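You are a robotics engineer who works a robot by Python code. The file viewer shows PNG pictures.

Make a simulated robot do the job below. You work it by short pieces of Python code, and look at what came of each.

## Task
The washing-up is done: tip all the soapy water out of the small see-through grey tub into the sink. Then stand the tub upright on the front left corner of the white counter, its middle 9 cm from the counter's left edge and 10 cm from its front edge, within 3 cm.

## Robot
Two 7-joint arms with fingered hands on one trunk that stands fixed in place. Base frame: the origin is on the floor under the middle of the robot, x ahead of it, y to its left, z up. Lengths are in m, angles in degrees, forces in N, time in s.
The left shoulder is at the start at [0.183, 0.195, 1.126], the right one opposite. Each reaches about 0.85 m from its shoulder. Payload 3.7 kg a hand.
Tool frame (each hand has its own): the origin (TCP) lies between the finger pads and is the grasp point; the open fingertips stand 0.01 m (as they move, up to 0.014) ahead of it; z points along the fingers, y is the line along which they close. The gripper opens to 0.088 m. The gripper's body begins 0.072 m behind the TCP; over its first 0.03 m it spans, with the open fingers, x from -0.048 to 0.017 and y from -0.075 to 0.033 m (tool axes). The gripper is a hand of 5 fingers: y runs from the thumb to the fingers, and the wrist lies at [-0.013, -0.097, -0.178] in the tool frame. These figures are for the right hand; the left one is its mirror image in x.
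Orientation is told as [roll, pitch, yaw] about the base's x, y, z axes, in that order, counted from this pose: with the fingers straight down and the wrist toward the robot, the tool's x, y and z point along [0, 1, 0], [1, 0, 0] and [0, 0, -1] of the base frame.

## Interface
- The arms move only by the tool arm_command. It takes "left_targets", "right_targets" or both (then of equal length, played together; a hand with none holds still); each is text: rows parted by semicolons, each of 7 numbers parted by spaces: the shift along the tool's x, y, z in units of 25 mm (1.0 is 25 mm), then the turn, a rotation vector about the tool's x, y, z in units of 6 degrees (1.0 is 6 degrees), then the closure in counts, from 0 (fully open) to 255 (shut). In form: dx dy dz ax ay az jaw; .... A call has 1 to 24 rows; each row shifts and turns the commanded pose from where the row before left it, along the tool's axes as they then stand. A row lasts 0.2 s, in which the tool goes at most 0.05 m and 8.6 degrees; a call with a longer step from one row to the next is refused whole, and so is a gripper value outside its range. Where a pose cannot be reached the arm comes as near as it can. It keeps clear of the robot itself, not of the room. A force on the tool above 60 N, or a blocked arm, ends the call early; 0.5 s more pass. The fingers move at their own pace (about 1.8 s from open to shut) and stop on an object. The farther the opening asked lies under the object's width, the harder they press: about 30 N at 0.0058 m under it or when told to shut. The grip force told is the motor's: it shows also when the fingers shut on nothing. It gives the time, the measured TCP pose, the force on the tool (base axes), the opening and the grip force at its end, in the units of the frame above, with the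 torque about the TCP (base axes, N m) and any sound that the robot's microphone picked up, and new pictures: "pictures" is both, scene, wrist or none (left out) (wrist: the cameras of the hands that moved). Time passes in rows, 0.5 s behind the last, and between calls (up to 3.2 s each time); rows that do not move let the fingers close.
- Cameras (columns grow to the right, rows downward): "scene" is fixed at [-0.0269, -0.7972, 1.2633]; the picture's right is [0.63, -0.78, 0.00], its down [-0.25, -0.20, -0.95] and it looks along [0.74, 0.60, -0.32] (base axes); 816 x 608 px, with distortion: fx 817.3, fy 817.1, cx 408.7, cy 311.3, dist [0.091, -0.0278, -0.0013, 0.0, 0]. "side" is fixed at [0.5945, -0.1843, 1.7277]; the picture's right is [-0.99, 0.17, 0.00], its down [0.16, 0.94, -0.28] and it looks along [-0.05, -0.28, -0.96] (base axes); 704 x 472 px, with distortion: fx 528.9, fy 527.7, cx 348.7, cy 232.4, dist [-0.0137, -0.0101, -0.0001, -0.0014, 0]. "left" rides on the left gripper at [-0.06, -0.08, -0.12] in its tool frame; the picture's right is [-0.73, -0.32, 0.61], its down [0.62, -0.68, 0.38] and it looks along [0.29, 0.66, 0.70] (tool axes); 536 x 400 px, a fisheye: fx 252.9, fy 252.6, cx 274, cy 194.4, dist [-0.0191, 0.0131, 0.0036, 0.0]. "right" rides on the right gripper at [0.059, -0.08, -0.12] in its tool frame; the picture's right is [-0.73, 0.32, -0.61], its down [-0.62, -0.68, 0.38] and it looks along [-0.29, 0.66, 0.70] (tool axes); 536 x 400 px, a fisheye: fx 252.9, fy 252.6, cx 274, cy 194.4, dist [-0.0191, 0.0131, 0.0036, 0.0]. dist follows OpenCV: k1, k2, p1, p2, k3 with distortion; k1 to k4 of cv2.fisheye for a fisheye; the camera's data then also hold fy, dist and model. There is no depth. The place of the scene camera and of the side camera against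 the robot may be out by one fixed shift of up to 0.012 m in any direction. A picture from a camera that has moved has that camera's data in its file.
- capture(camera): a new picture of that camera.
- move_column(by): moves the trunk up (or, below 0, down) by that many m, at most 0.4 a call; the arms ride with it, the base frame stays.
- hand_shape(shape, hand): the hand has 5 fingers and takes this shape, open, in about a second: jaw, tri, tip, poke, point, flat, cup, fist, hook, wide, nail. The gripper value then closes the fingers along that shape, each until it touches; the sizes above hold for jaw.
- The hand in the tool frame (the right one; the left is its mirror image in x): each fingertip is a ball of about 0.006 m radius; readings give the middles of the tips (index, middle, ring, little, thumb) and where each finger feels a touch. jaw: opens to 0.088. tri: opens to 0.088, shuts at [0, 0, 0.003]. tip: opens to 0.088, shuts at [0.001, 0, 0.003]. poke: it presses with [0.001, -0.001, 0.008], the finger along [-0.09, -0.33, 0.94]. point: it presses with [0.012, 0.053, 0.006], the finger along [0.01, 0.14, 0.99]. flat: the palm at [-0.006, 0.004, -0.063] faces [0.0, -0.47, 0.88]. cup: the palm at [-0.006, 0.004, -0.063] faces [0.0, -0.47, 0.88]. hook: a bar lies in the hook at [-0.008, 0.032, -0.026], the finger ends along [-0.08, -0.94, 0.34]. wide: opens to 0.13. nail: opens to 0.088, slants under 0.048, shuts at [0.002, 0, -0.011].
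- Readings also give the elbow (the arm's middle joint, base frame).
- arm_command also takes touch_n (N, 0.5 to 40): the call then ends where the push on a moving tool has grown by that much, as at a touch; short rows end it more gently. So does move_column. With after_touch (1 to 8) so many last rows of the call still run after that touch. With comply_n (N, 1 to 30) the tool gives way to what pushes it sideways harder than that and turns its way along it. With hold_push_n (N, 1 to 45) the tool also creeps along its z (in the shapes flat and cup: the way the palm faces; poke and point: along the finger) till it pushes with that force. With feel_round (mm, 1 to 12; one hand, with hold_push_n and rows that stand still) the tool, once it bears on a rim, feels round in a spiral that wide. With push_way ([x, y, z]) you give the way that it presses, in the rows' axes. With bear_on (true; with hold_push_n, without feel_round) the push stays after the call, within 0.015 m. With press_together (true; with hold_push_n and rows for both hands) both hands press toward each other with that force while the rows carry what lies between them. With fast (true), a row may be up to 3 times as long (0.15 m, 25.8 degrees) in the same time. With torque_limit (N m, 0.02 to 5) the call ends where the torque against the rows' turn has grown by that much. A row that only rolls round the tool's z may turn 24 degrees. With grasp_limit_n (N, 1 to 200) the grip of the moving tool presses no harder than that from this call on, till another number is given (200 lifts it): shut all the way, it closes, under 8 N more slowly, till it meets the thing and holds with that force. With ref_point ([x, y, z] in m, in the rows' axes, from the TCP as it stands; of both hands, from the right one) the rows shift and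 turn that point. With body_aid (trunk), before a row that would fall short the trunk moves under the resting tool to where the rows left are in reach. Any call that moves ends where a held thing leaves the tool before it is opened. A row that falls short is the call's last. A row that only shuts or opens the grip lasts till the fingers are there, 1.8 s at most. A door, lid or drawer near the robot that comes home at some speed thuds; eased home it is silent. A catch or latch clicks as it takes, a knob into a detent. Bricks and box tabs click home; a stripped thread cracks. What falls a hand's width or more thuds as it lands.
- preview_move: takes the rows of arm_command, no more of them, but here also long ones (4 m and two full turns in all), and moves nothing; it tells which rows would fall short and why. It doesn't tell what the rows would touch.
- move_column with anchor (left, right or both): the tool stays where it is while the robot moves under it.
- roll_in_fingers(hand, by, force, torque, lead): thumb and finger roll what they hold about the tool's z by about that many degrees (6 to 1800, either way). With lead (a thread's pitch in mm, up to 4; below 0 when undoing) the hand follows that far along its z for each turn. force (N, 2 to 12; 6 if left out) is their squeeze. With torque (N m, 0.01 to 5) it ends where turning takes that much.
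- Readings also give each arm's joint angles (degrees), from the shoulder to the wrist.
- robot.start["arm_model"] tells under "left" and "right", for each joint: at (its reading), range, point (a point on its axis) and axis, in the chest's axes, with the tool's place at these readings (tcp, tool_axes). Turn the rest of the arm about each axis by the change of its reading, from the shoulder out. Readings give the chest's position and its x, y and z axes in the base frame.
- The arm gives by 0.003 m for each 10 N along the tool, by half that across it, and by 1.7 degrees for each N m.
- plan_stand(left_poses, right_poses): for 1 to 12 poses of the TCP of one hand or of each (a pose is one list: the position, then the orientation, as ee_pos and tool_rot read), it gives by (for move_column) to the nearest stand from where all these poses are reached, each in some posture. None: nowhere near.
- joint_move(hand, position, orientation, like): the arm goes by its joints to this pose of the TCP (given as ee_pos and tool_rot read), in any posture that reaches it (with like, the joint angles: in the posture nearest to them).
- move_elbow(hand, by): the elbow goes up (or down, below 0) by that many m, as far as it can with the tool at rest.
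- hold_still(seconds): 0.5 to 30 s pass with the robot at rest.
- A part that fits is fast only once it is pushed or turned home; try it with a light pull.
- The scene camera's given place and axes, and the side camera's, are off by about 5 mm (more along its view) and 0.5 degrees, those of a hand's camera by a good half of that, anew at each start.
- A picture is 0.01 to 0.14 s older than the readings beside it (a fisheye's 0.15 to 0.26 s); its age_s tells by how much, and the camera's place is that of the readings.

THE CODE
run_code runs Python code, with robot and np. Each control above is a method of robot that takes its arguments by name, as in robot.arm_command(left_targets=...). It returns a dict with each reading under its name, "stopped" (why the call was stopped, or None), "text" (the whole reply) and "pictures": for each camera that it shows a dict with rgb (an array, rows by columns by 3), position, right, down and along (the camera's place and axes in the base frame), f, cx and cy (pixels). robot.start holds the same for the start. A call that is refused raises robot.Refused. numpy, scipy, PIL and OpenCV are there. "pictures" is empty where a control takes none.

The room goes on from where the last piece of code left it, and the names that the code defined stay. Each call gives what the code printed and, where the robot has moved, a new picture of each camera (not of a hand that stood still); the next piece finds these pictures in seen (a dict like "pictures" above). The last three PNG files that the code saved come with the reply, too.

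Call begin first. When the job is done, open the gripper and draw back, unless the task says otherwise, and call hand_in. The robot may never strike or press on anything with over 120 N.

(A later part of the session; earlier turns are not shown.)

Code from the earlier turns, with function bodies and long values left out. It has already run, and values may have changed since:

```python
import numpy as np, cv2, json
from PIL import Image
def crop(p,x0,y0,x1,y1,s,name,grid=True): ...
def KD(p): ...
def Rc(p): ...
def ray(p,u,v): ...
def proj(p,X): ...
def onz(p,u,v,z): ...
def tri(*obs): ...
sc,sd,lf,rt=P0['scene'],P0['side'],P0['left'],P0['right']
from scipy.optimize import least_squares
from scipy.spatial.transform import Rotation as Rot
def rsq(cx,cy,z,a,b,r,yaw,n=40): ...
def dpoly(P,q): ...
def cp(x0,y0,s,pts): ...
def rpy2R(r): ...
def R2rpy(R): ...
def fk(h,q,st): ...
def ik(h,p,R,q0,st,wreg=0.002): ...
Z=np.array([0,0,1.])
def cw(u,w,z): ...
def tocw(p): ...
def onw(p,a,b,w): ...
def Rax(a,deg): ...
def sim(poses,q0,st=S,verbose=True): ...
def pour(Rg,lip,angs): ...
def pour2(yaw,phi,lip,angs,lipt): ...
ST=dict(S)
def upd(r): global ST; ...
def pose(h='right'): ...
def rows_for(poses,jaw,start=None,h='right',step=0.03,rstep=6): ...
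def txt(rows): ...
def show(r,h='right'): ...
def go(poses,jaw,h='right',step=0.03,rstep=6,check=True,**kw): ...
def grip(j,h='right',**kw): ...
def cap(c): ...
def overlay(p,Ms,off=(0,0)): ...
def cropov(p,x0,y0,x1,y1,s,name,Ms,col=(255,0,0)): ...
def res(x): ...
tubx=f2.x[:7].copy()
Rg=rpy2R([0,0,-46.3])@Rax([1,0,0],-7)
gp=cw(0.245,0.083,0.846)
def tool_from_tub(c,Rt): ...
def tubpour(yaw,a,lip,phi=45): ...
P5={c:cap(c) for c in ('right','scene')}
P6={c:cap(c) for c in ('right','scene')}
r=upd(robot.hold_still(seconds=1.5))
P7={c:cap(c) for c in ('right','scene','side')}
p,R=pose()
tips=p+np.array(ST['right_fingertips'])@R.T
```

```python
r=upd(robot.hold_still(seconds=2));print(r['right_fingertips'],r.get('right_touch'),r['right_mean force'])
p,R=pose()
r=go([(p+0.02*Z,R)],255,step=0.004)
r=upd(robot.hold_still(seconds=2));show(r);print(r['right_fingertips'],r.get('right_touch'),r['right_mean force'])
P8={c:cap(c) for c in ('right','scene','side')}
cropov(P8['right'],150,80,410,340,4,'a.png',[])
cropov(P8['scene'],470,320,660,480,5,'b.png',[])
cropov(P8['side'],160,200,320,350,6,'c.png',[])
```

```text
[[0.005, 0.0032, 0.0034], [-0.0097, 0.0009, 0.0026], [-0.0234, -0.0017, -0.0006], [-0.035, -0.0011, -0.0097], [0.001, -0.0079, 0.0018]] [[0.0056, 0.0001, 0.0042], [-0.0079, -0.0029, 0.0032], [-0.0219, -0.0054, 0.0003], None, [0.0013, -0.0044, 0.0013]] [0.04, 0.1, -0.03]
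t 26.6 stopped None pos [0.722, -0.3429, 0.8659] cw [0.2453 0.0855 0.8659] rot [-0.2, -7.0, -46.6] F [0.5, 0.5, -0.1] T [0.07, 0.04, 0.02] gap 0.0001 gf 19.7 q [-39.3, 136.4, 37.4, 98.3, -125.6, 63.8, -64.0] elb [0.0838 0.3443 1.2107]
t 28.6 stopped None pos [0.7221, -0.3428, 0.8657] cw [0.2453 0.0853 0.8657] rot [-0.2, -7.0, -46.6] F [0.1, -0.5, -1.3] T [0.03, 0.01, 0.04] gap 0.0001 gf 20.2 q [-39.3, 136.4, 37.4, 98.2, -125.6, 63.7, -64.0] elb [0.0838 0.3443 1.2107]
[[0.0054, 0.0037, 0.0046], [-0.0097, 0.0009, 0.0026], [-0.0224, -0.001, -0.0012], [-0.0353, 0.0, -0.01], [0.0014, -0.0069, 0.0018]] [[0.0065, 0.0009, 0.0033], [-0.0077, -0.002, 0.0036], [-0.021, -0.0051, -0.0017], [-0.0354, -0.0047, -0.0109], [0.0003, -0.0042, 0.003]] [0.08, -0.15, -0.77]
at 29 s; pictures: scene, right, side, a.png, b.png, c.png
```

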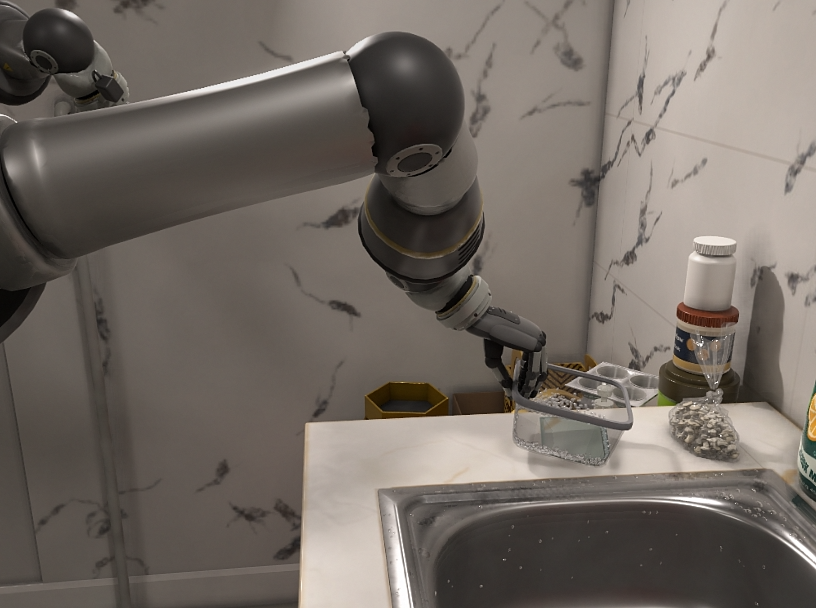

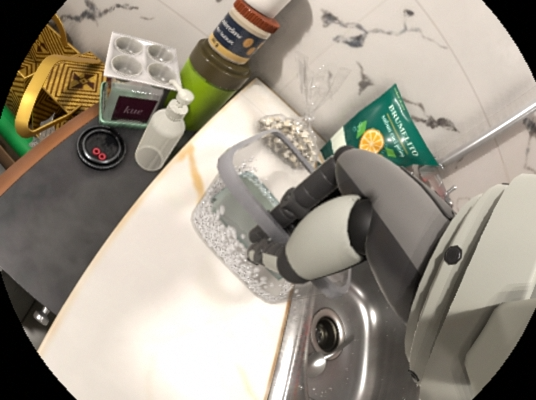

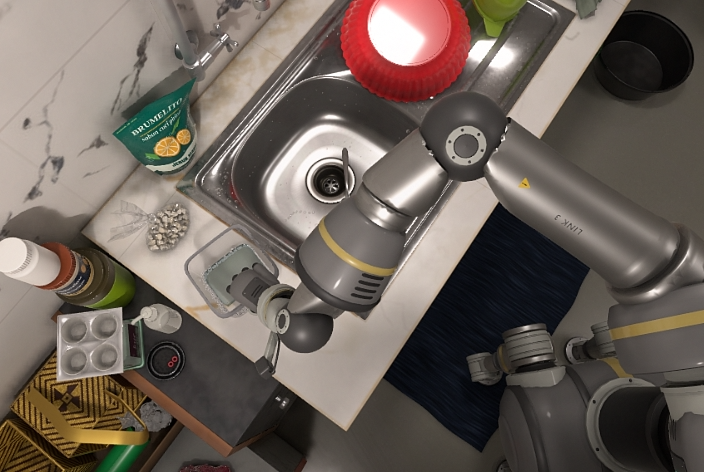

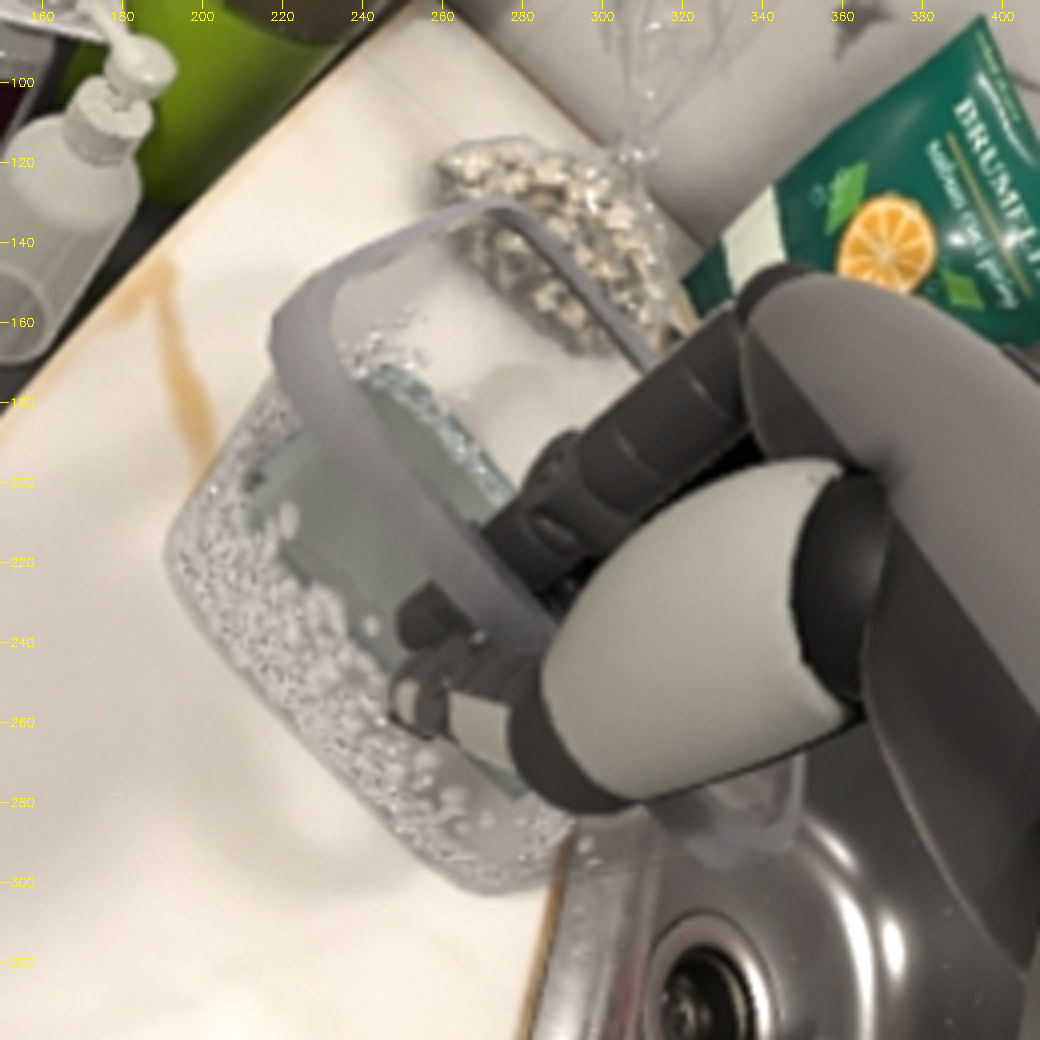

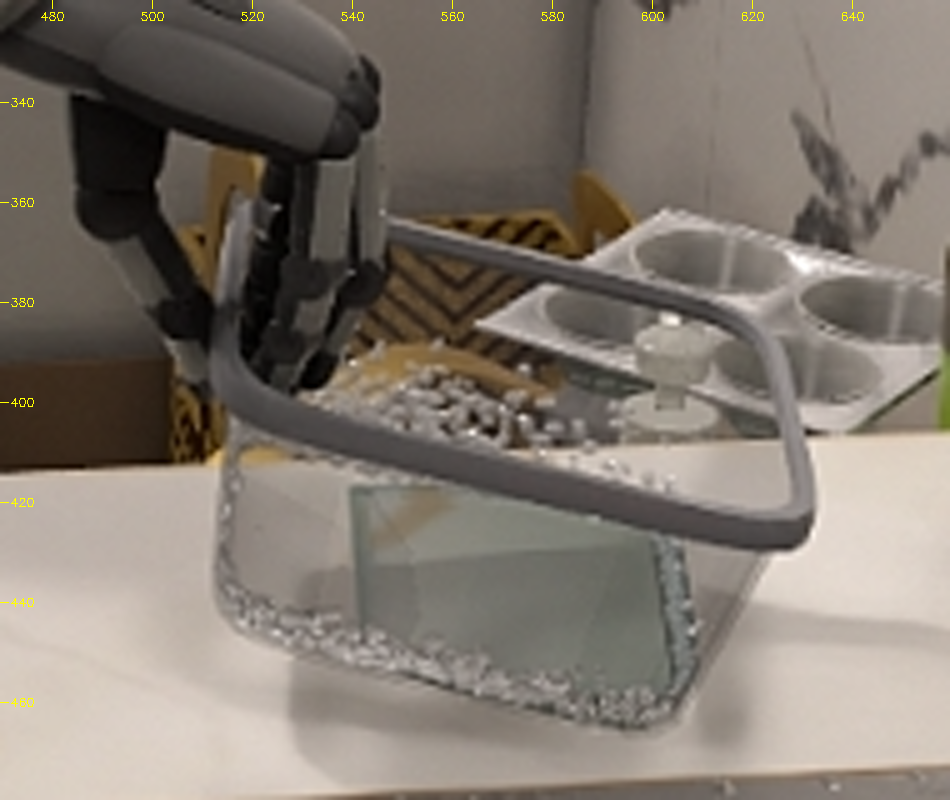

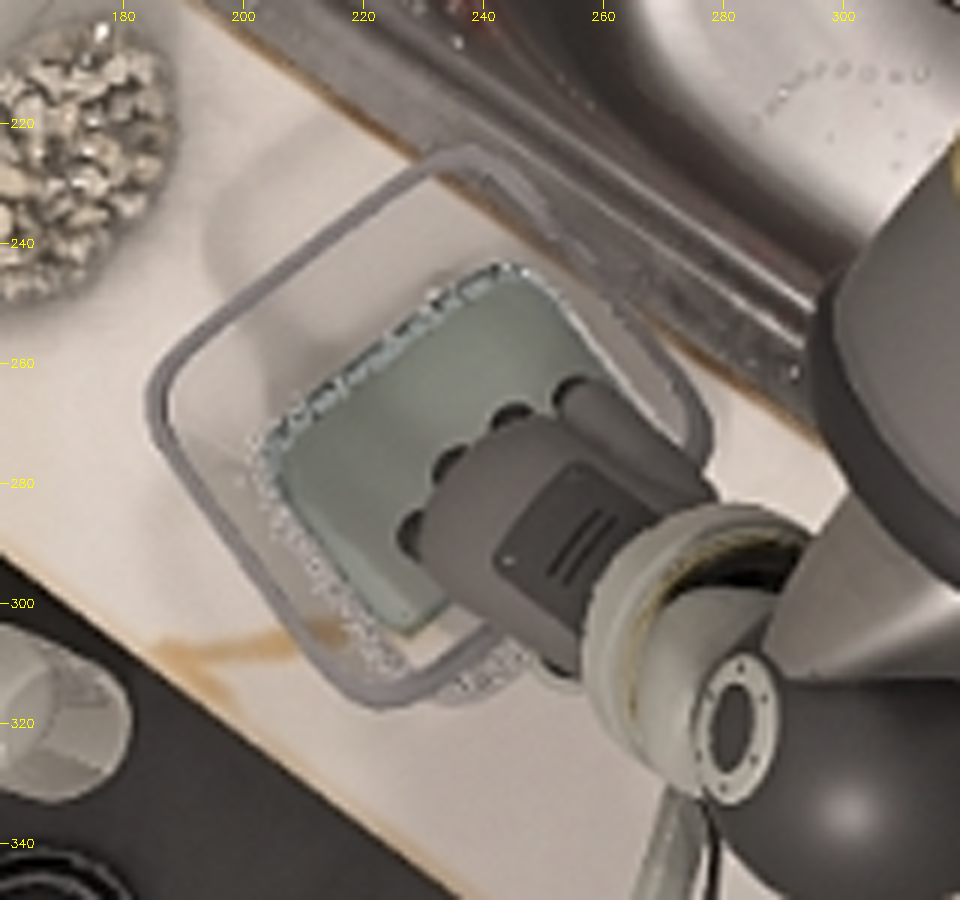

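```python
p,R=pose()
r=go([(p+0.015*Z,R)],255,step=0.003)
r=upd(robot.hold_still(seconds=2));show(r);print(r['right_fingertips'],r.get('right_touch'),r['right_mean force'])
P9={c:cap(c) for c in ('right','scene','side')}
cropov(P9['right'],150,80,410,340,4,'a.png',[])
cropov(P9['scene'],470,320,660,480,5,'b.png',[])
cropov(P9['side'],160,200,320,350,6,'c.png',[])
```

```text
t 29.8 stopped None pos [0.7229, -0.3439, 0.8811] cw [0.2466 0.0856 0.8811] rot [-0.1, -7.1, -46.6] F [-0.3, -0.4, -0.5] T [0.05, 0.03, 0.0] gap 0.0001 gf 20.2 q [-37.3, 136.1, 37.3, 98.9, -124.2, 64.3, -65.5] elb [0.0843 0.3486 1.2123]
t 31.8 stopped None pos [0.7228, -0.3438, 0.8808] cw [0.2465 0.0856 0.8808] rot [-0.1, -7.0, -46.6] F [0.5, 0.1, -0.7] T [0.01, 0.01, -0.01] gap 0.0001 gf 20.2 q [-37.3, 136.1, 37.3, 98.9, -124.2, 64.3, -65.5] elb [0.0843 0.3486 1.2123]
[[0.0054, 0.0037, 0.0046], [-0.0097, 0.0009, 0.0026], [-0.0227, -0.0004, -0.0002], [-0.0346, -0.0006, -0.0099], [0.0014, -0.0069, 0.0018]] [[0.0056, 0.0007, 0.003], [-0.0083, -0.002, 0.0026], [-0.0232, -0.0049, -0.0006], [-0.0355, -0.0038, -0.0112], [-0.0003, -0.0034, 0.0026]] [0.14, -0.23, -0.93]
at 32 s; pictures: scene, right, side, a.png, b.png, c.png
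```

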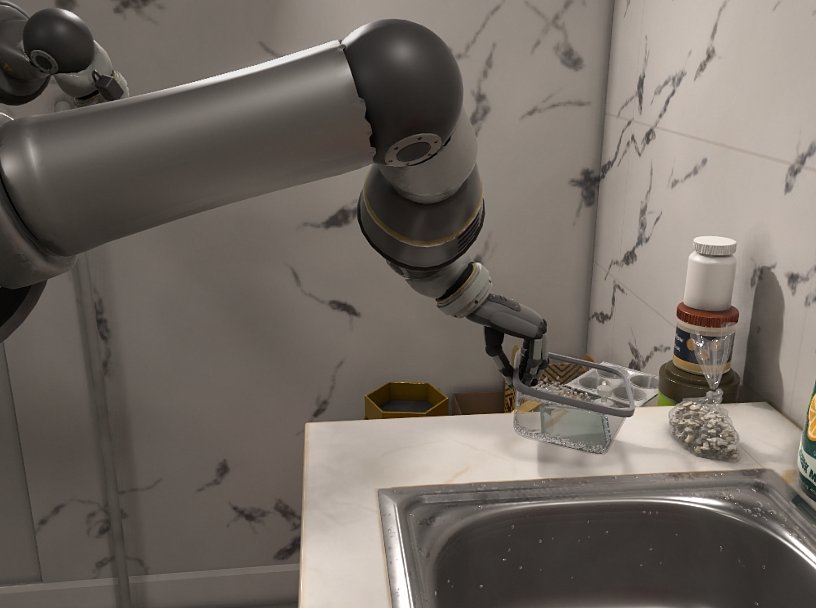

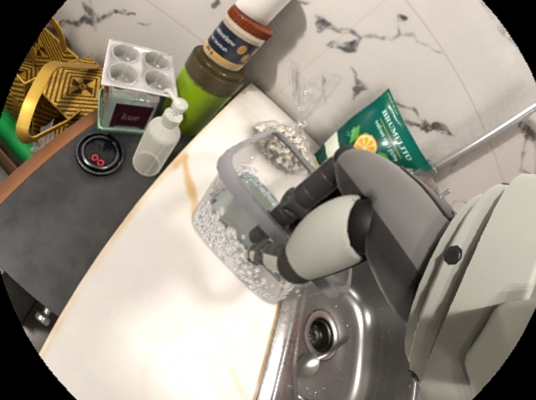

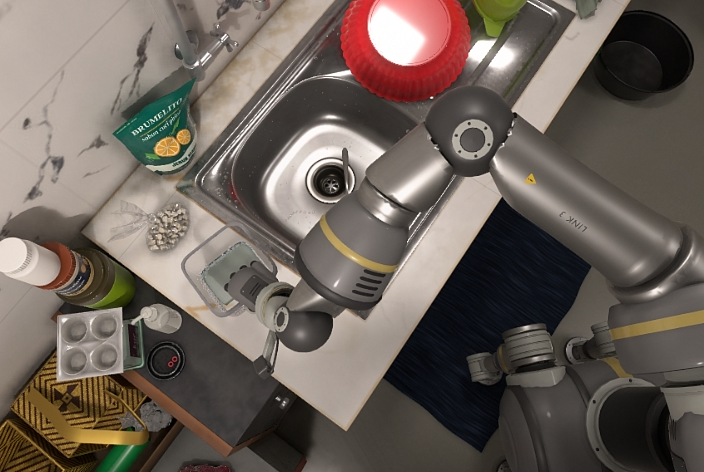

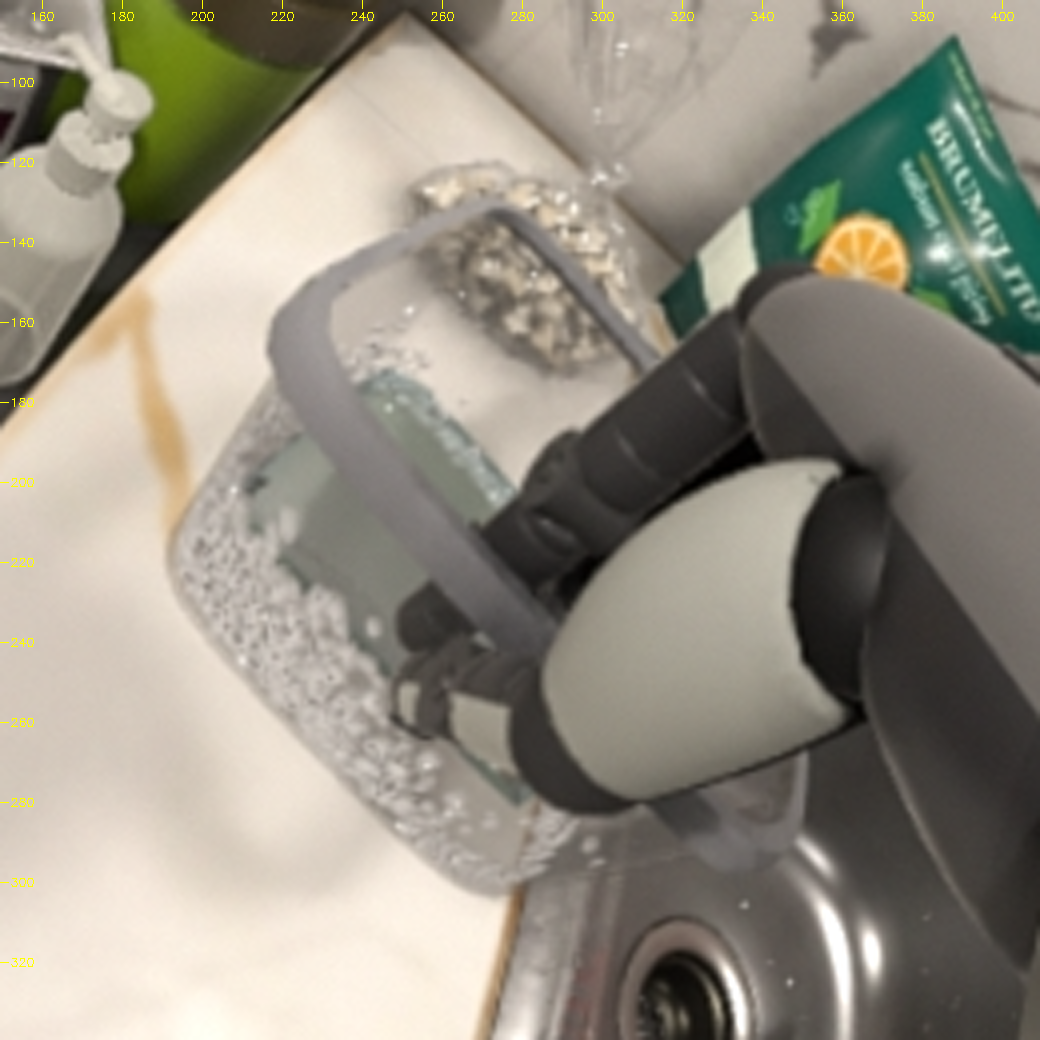

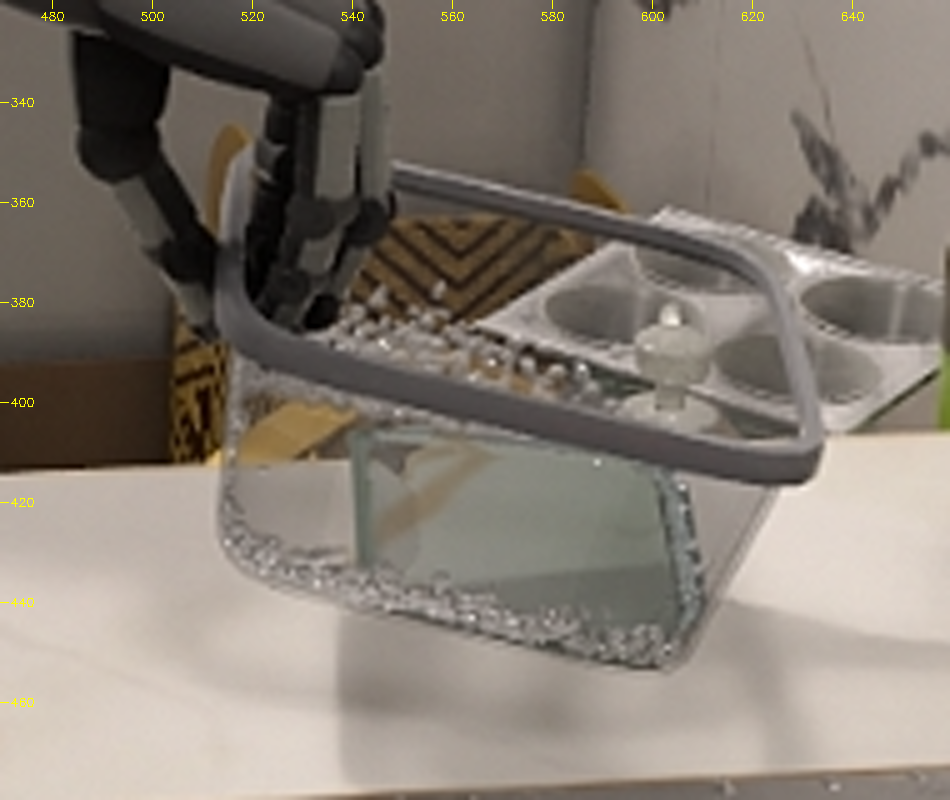

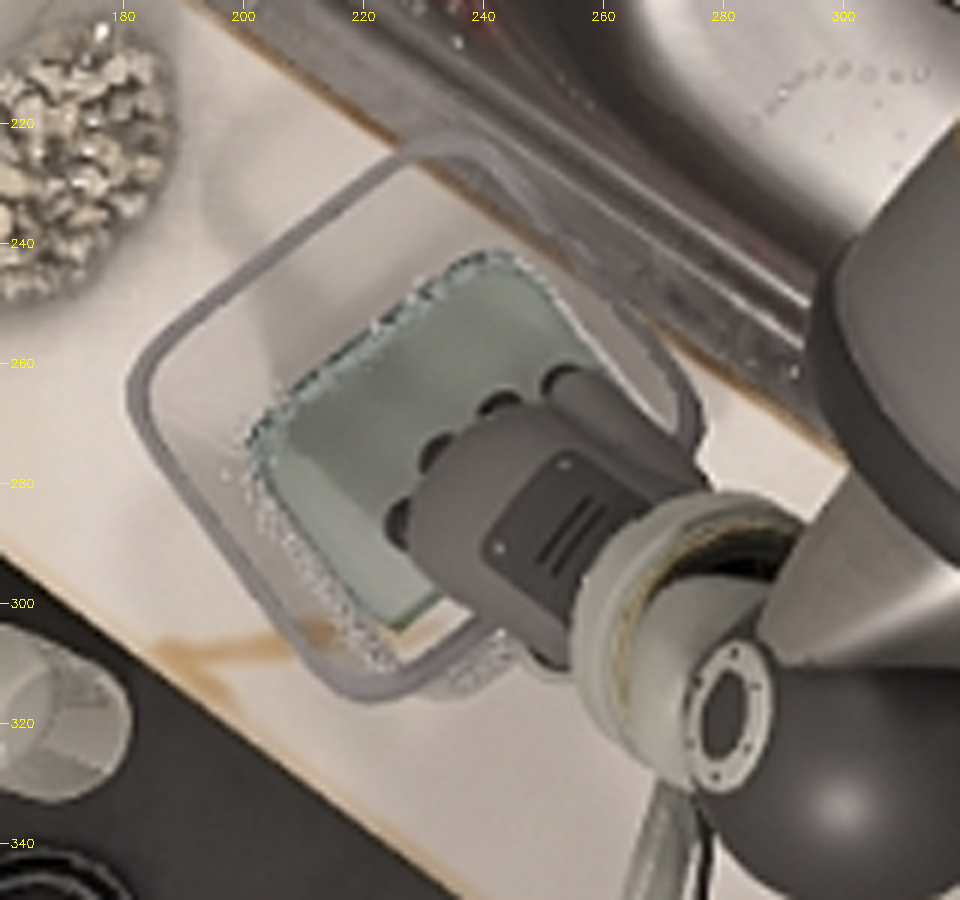

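```python
RIM=rsq(0,0,0,tubx[3],tubx[4],tubx[5],0)
OFF={'side':np.array([-5.3,-5.9]),'scene':np.array([9.7,-5.0]),'right':np.array([-1.3,0.6])}
def fit6(obs,c0,R0_):
    def res(x):
        M=RIM@(Rot.from_rotvec(x[3:6]).as_matrix()@R0_).T+x[:3];r=[]
        for i,(p,nm,pts) in enumerate(obs):
            off=x[6+2*i:8+2*i]
            P=proj(p,M)+OFF[nm]+off
            r+=[dpoly(P,np.array(q)) for q in pts]+list(off*1.0)
        return np.array(r)
    f=least_squares(res,np.r_[c0,np.zeros(3+2*len(obs))],x_scale=[.01]*3+[.1]*3+[1]*2*len(obs))
    R=Rot.from_rotvec(f.x[3:6]).as_matrix()@R0_
    print('centre',tocw(f.x[:3]),'rpy',Rot.from_matrix(R).as_euler('xyz',degrees=True).round(1),'res',np.abs(f.fun).mean().round(2),f.x[6:].round(1))
    return f.x[:3],R
o9=[(P9['side'],'side',cp(160,200,6,[(440,146),(380,172),(280,250),(180,330),(138,395),(170,475),(240,565),(310,660),(370,690),(450,650),(690,420),(660,355),(510,175)])),
    (P9['scene'],'scene',cp(470,320,5,[(400,172),(520,196),(650,228),(745,258),(785,330),(812,430),(760,447),(600,412),(450,372),(300,335),(240,300)])),
    (P9['right'],'right',cp(150,80,4,[(490,208),(420,228),(345,268),(315,330),(360,410),(430,490),(510,580),(560,250),(620,325),(803,790)]))]
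c9,R9=fit6(o9,cw(0.3,0.1,0.885),Rax(Z,-60))
p,R=pose()
G_R=R9.T@R;G_p=R9.T@(p-c9);print(G_p)
def tub_now():
    p,R=pose();Rt=R@G_R.T;return p-Rt@G_p,Rt
```

```text
centre [0.3013 0.1035 0.8899] rpy [ -1.2  11.8 -60.1] res 0.41 [ 0.5  0.8 -0.4  0.4  0.1 -0. ]
[-0.05451105  0.00342818 -0.02057323]
at 32 s; pictures: none, as the robot has not moved
```

```python
print('spout',tocw(tri((sd,261,5),(rt,450,208))[0]),tri((sd,261,5),(rt,450,208))[1])
print('bowl top',tocw(tri((sd,407,25),(rt,323,378))[0]),tri((sd,407,25),(rt,323,378))[1])
YAW=-85
sched=[(0,0.915),(15,0.90),(30,0.885),(45,0.87),(60,0.86),(75,0.86),(90,0.86),(105,0.87),(120,0.89)]
LU,LW=0.325,0.335
lift=tool_from_tub(cw(0.30,0.105,0.925),Rax(Z,-60))
path=[pose(),lift]+[tubpour(YAW,a,cw(LU,LW,zz)) for a,zz in sched]
for p,R in path: print('tcp',tocw(p).round(3),'cam',tocw(p+R@[0.059,-0.08,-0.12]).round(3),'wrist',tocw(p+R@[-0.013,-0.097,-0.178]).round(3))
sim(path,ST['right_joint angles'],ST)
print(robot.preview_move(right_targets=txt(rows_for(path[1:],255,step=1,rstep=180)))['text'])
```

```text
spout [0.4077 0.3941 1.1684] [0.0109, 0.0109]
bowl top [0.3405 0.676  0.8598] [0.0065, 0.0065]
tcp [0.246 0.086 0.881] cam [0.154 0.024 0.99 ] wrist [0.128 0.095 1.046]
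tcp [0.248 0.088 0.904] cam [0.136 0.022 0.991] wrist [0.099 0.092 1.042]
tcp [0.276 0.219 0.894] cam [0.202 0.113 0.981] wrist [0.139 0.16  1.032]
tcp [0.276 0.218 0.911] cam [0.204 0.138 1.023] wrist [0.143 0.197 1.062]
tcp [0.277 0.225 0.927] cam [0.208 0.176 1.058] wrist [0.147 0.244 1.082]
tcp [0.278 0.24  0.94 ] cam [0.212 0.227 1.08 ] wrist [0.151 0.298 1.087]
tcp [0.28  0.261 0.953] cam [0.217 0.285 1.094] wrist [0.156 0.356 1.083]
tcp [0.282 0.288 0.97 ] cam [0.223 0.347 1.101] wrist [0.162 0.413 1.074]
tcp [0.285 0.318 0.98 ] cam [0.228 0.409 1.092] wrist [0.166 0.466 1.05 ]
tcp [0.288 0.349 0.991] cam [0.233 0.467 1.077] wrist [0.17  0.511 1.024]
tcp [0.291 0.38  1.004] cam [0.238 0.516 1.058] wrist [0.173 0.546 0.996]
[ -37.  136.   37.   99. -124.   64.  -66.] 0.0 elb [0.08 0.35 1.21] wr [0.13 0.09 1.05]
[ -35.  138.   35.  104. -134.   73.  -57.] 0.0 elb [0.08 0.34 1.22] wr [0.1  0.09 1.04]
[ -32.  127.   30.  105. -129.   84.  -51.] 0.0 elb [0.08 0.4  1.21] wr [0.14 0.16 1.03]
[ -26.  117.   31.  109. -131.   78.  -48.] 0.0 elb [0.07 0.46 1.2 ] wr [0.14 0.2  1.06]
[ -21.  105.   33.  112. -134.   71.  -49.] 0.0 elb [0.05 0.52 1.18] wr [0.15 0.24 1.08]
[ -16.   91.   35.  114. -134.   63.  -53.] 0.0 elb [0.02 0.57 1.12] wr [0.15 0.3  1.09]
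[ -13.   77.   41.  114. -130.   56.  -60.] 0.0 elb [-0.02  0.61  1.07] wr [0.16 0.36 1.08]
[ -13.   66.   47.  112. -119.   48.  -70.] 0.0 elb [-0.06  0.62  1.02] wr [0.16 0.41 1.07]
[ -11.   58.   50.  108. -103.   41.  -82.] 0.0 elb [-0.09  0.63  0.99] wr [0.17 0.47 1.05]
[ -6.  50.  52. 102. -85.  41. -95.] 0.0 elb [-0.11  0.62  0.95] wr [0.17 0.51 1.02]
[   2.   44.   54.   97.  -72.   45. -104.] 0.0 elb [-0.12  0.59  0.91] wr [0.17 0.55 1.  ]
every row is in reach
right fingertips at the last pose, as now bent (base frame): [[0.552, -0.586, 1.008], [0.547, -0.576, 0.999], [0.542, -0.567, 0.989], [0.533, -0.565, 0.976], [0.543, -0.578, 1.011]]
at 32 s; pictures: scene, side
```

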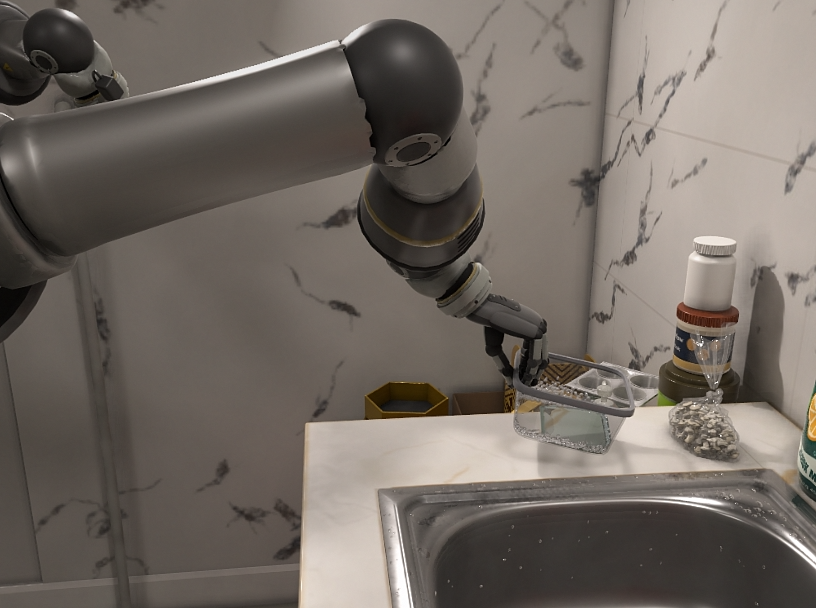

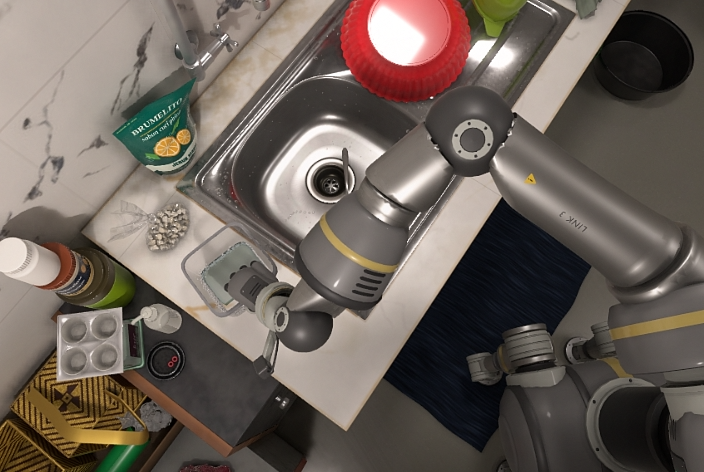

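```python
LU,LW=0.34,0.345
r=go([lift],255,step=0.005,rstep=1.5)
r=go([tubpour(YAW,0,cw(LU,LW,0.92))],255,step=0.008,rstep=1.5)
print(r['right_fingertips'],r.get('right_touch'))
PA={c:cap(c) for c in ('right','scene','side')}
def rimov(P,nm,box,s,name):
    c,Rt=tub_now();M=RIM@Rt.T+c
    p=P[nm];x0,y0,x1,y1=box
    crop(p,x0,y0,x1,y1,s,name);im=np.array(Image.open(name))
    for q in (proj(p,M)+OFF[nm])[::3]: cv2.circle(im,(int((q[0]-x0+.5)*s),int((q[1]-y0+.5)*s)),1,(255,0,0),-1)
    Image.fromarray(im).save(name)
rimov(PA,'scene',(500,300,760,520),4,'a.png')
```

```text
t 33.9 stopped None pos [0.722, -0.345, 0.9047] cw [0.2468 0.087  0.9047] rot [-1.9, -19.1, -46.1] F [0.1, -1.0, -2.0] T [0.07, 0.02, 0.03] gap 0.0001 gf 19.8 q [-37.9, 136.6, 38.3, 104.0, -136.1, 75.3, -58.7] elb [0.0831 0.3458 1.2173]
t 38.2 stopped None pos [0.6531, -0.4772, 0.9003] cw [0.2915 0.2292 0.9003] rot [-1.9, -18.6, -71.0] F [0.6, 0.0, -0.6] T [0.04, 0.0, 0.01] gap 0.0001 gf 19.6 q [-34.6, 123.8, 33.6, 101.8, -131.3, 83.9, -55.5] elb [0.0801 0.4202 1.1999]
[[0.005, 0.0021, 0.0044], [-0.0059, 0.001, 0.0032], [-0.0212, 0.0, 0.0002], [-0.0355, 0.0009, -0.0116], [0.0011, -0.0068, 0.0015]] [[0.0057, 0.0002, 0.003], [-0.0057, -0.0023, 0.0029], [-0.0218, -0.0051, -0.001], [-0.0344, -0.0033, -0.0115], [-0.0001, -0.004, 0.0033]]
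at 38 s; pictures: scene, right, side, a.png
```

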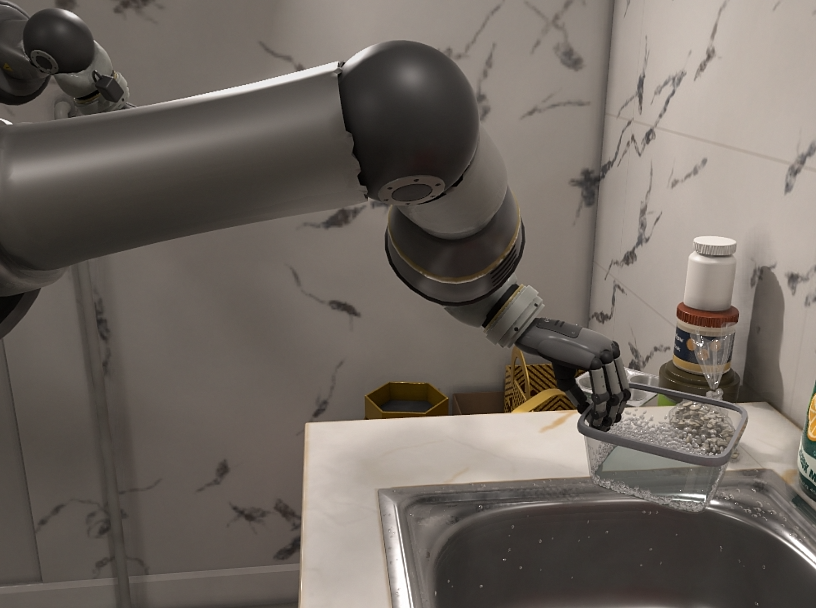

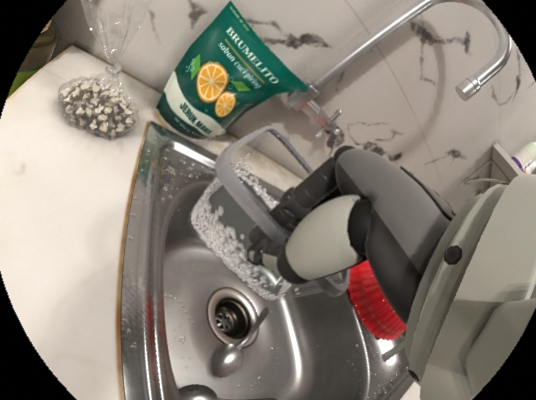

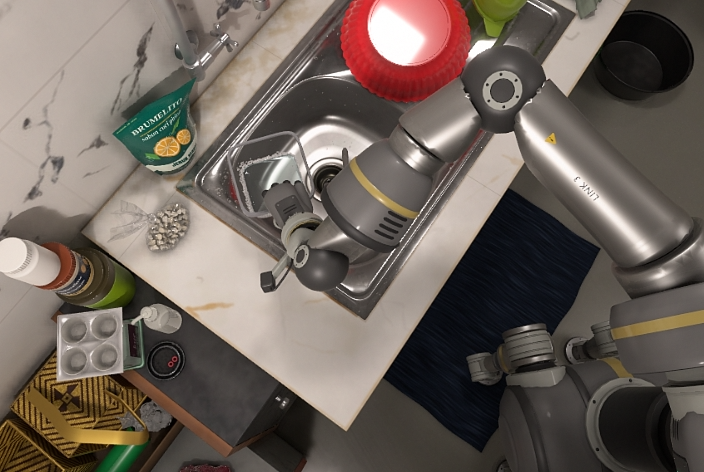

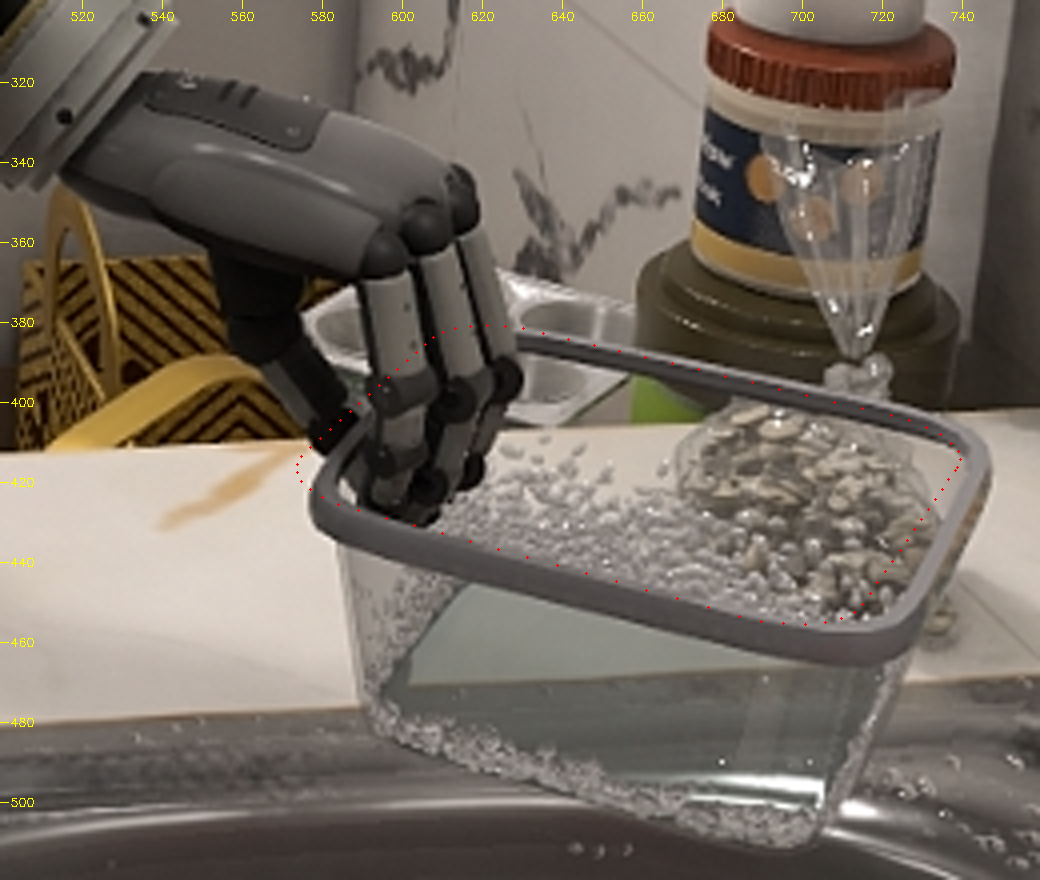

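```python
X=tri((sd,261,7),(PA['right'],466,90));print('spout',tocw(X[0]),X[1])
X=tri((sd,330,181),(PA['right'],230,318));print('drain',tocw(X[0]),X[1])
sa,sz=np.array([(0,0.92),(15,0.905),(30,0.885),(45,0.87),(60,0.86),(75,0.855),(90,0.855),(105,0.865),(120,0.885),(135,0.90)]).T
def PP(a): return tubpour(YAW,a,cw(LU,LW,np.interp(a,sa,sz)))
r=go([PP(a) for a in np.arange(2.5,45.1,2.5)],255,step=0.01,rstep=3.5)
print(r['right_fingertips'],r.get('right_touch'))
PB={c:cap(c) for c in ('right','scene','side')}
rimov(PB,'scene',(520,300,816,580),3,'a.png')
rimov(PB,'side',(200,80,400,280),4,'b.png')
```

```text
spout [0.4197 0.401  1.1341] [0.0045, 0.0045]
drain [0.3237 0.3994 0.643 ] [0.0066, 0.0066]
t 42.3 stopped None pos [0.6398, -0.4939, 0.9404] cw [0.2939 0.2504 0.9404] rot [35.7, 6.8, -75.7] F [0.1, -0.1, -1.3] T [0.12, 0.04, 0.0] gap 0.0001 gf 20.0 q [-20.1, 90.6, 39.6, 111.0, -133.2, 61.3, -55.2] elb [0.0175 0.5722 1.1193]
[[0.005, 0.0021, 0.0044], [-0.0098, 0.002, 0.0027], [-0.023, 0.0014, 0.0008], [-0.0357, 0.0027, -0.0108], [0.0004, -0.0069, 0.0018]] [[0.0055, 0.0003, 0.0031], [-0.0102, -0.0013, 0.0024], [-0.0222, -0.0044, -0.0001], None, [0.0001, -0.0036, 0.0032]]
at 43 s; pictures: scene, right, side, a.png, b.png
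```

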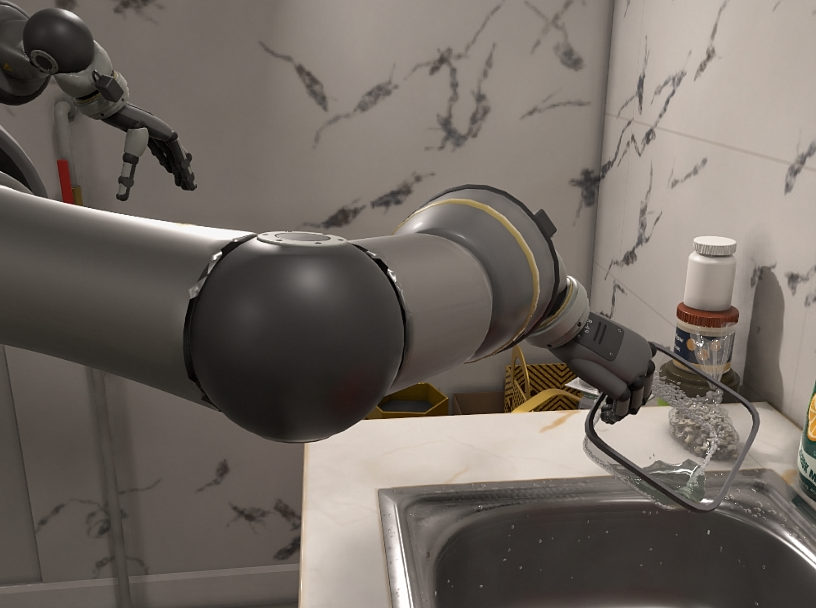

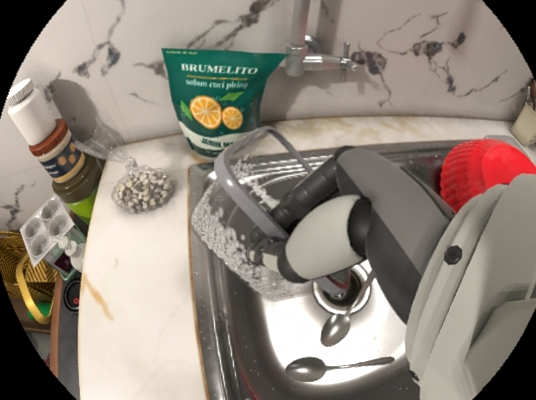

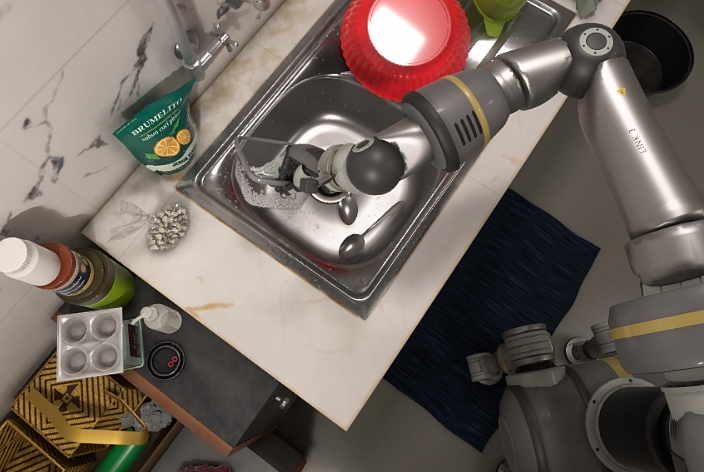

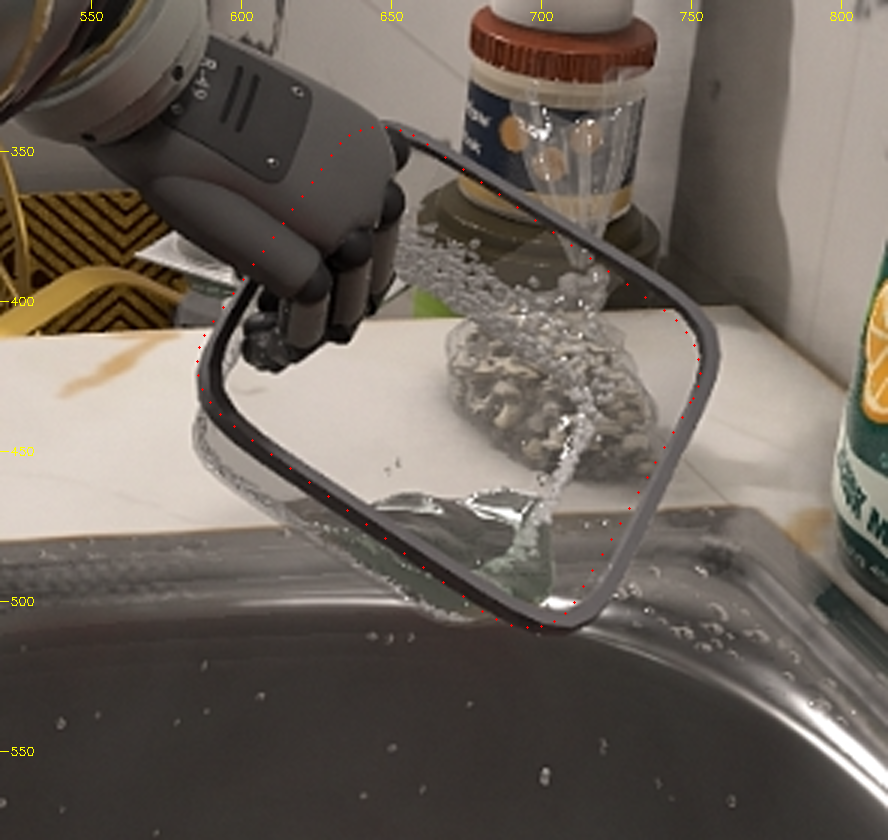

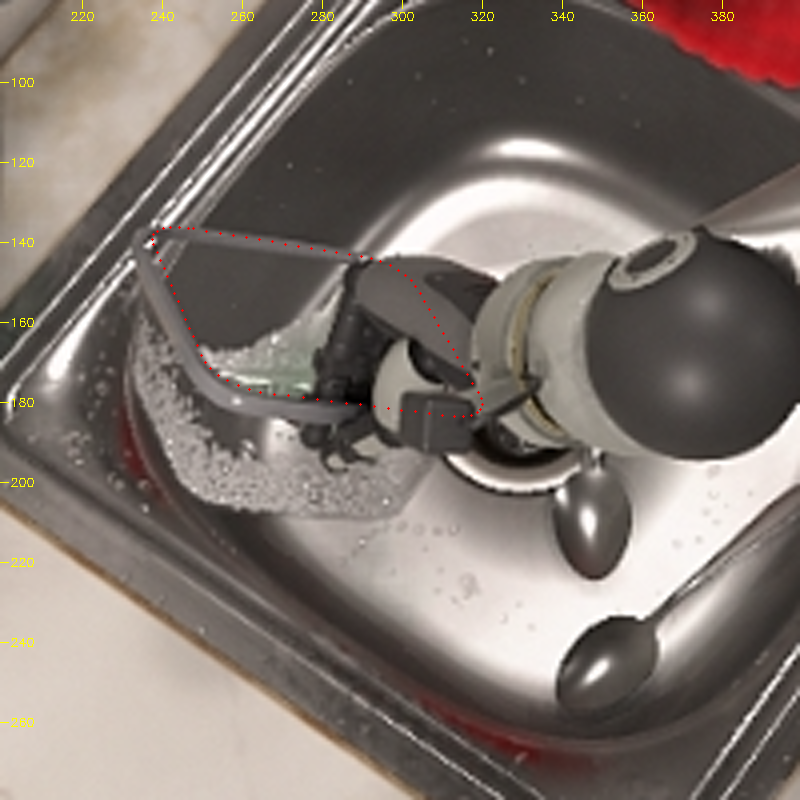

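```python
r=go([PP(a) for a in np.linspace(46,70,24)],255,step=0.01,rstep=3.5)
print(r['right_fingertips'],r.get('right_touch'))
PC={c:cap(c) for c in ('scene','side')}
rimov(PC,'scene',(520,300,816,608),3,'a.png')
rimov(PC,'side',(200,80,400,280),4,'b.png')
```

```text
t 51.1 stopped None pos [0.6152, -0.522, 0.9602] cw [0.2964 0.2877 0.9602] rot [57.4, 20.8, -70.2] F [0.5, -0.1, -1.0] T [0.01, -0.01, 0.03] gap 0.0001 gf 20.0 q [-15.8, 71.3, 45.7, 109.1, -120.7, 46.8, -68.0] elb [-0.0436  0.6191  1.0498]
[[0.0058, 0.0031, 0.0035], [-0.0083, 0.0018, 0.0027], [-0.023, -0.0031, 0.0005], [-0.0357, 0.0027, -0.0108], [0.0013, -0.0076, 0.0033]] [[0.0051, -0.0005, 0.0036], [-0.0083, -0.003, 0.0032], [-0.0217, -0.0058, -0.0012], None, [0.0005, -0.0048, 0.0029]]
at 51 s; pictures: scene, right, side, a.png, b.png
```

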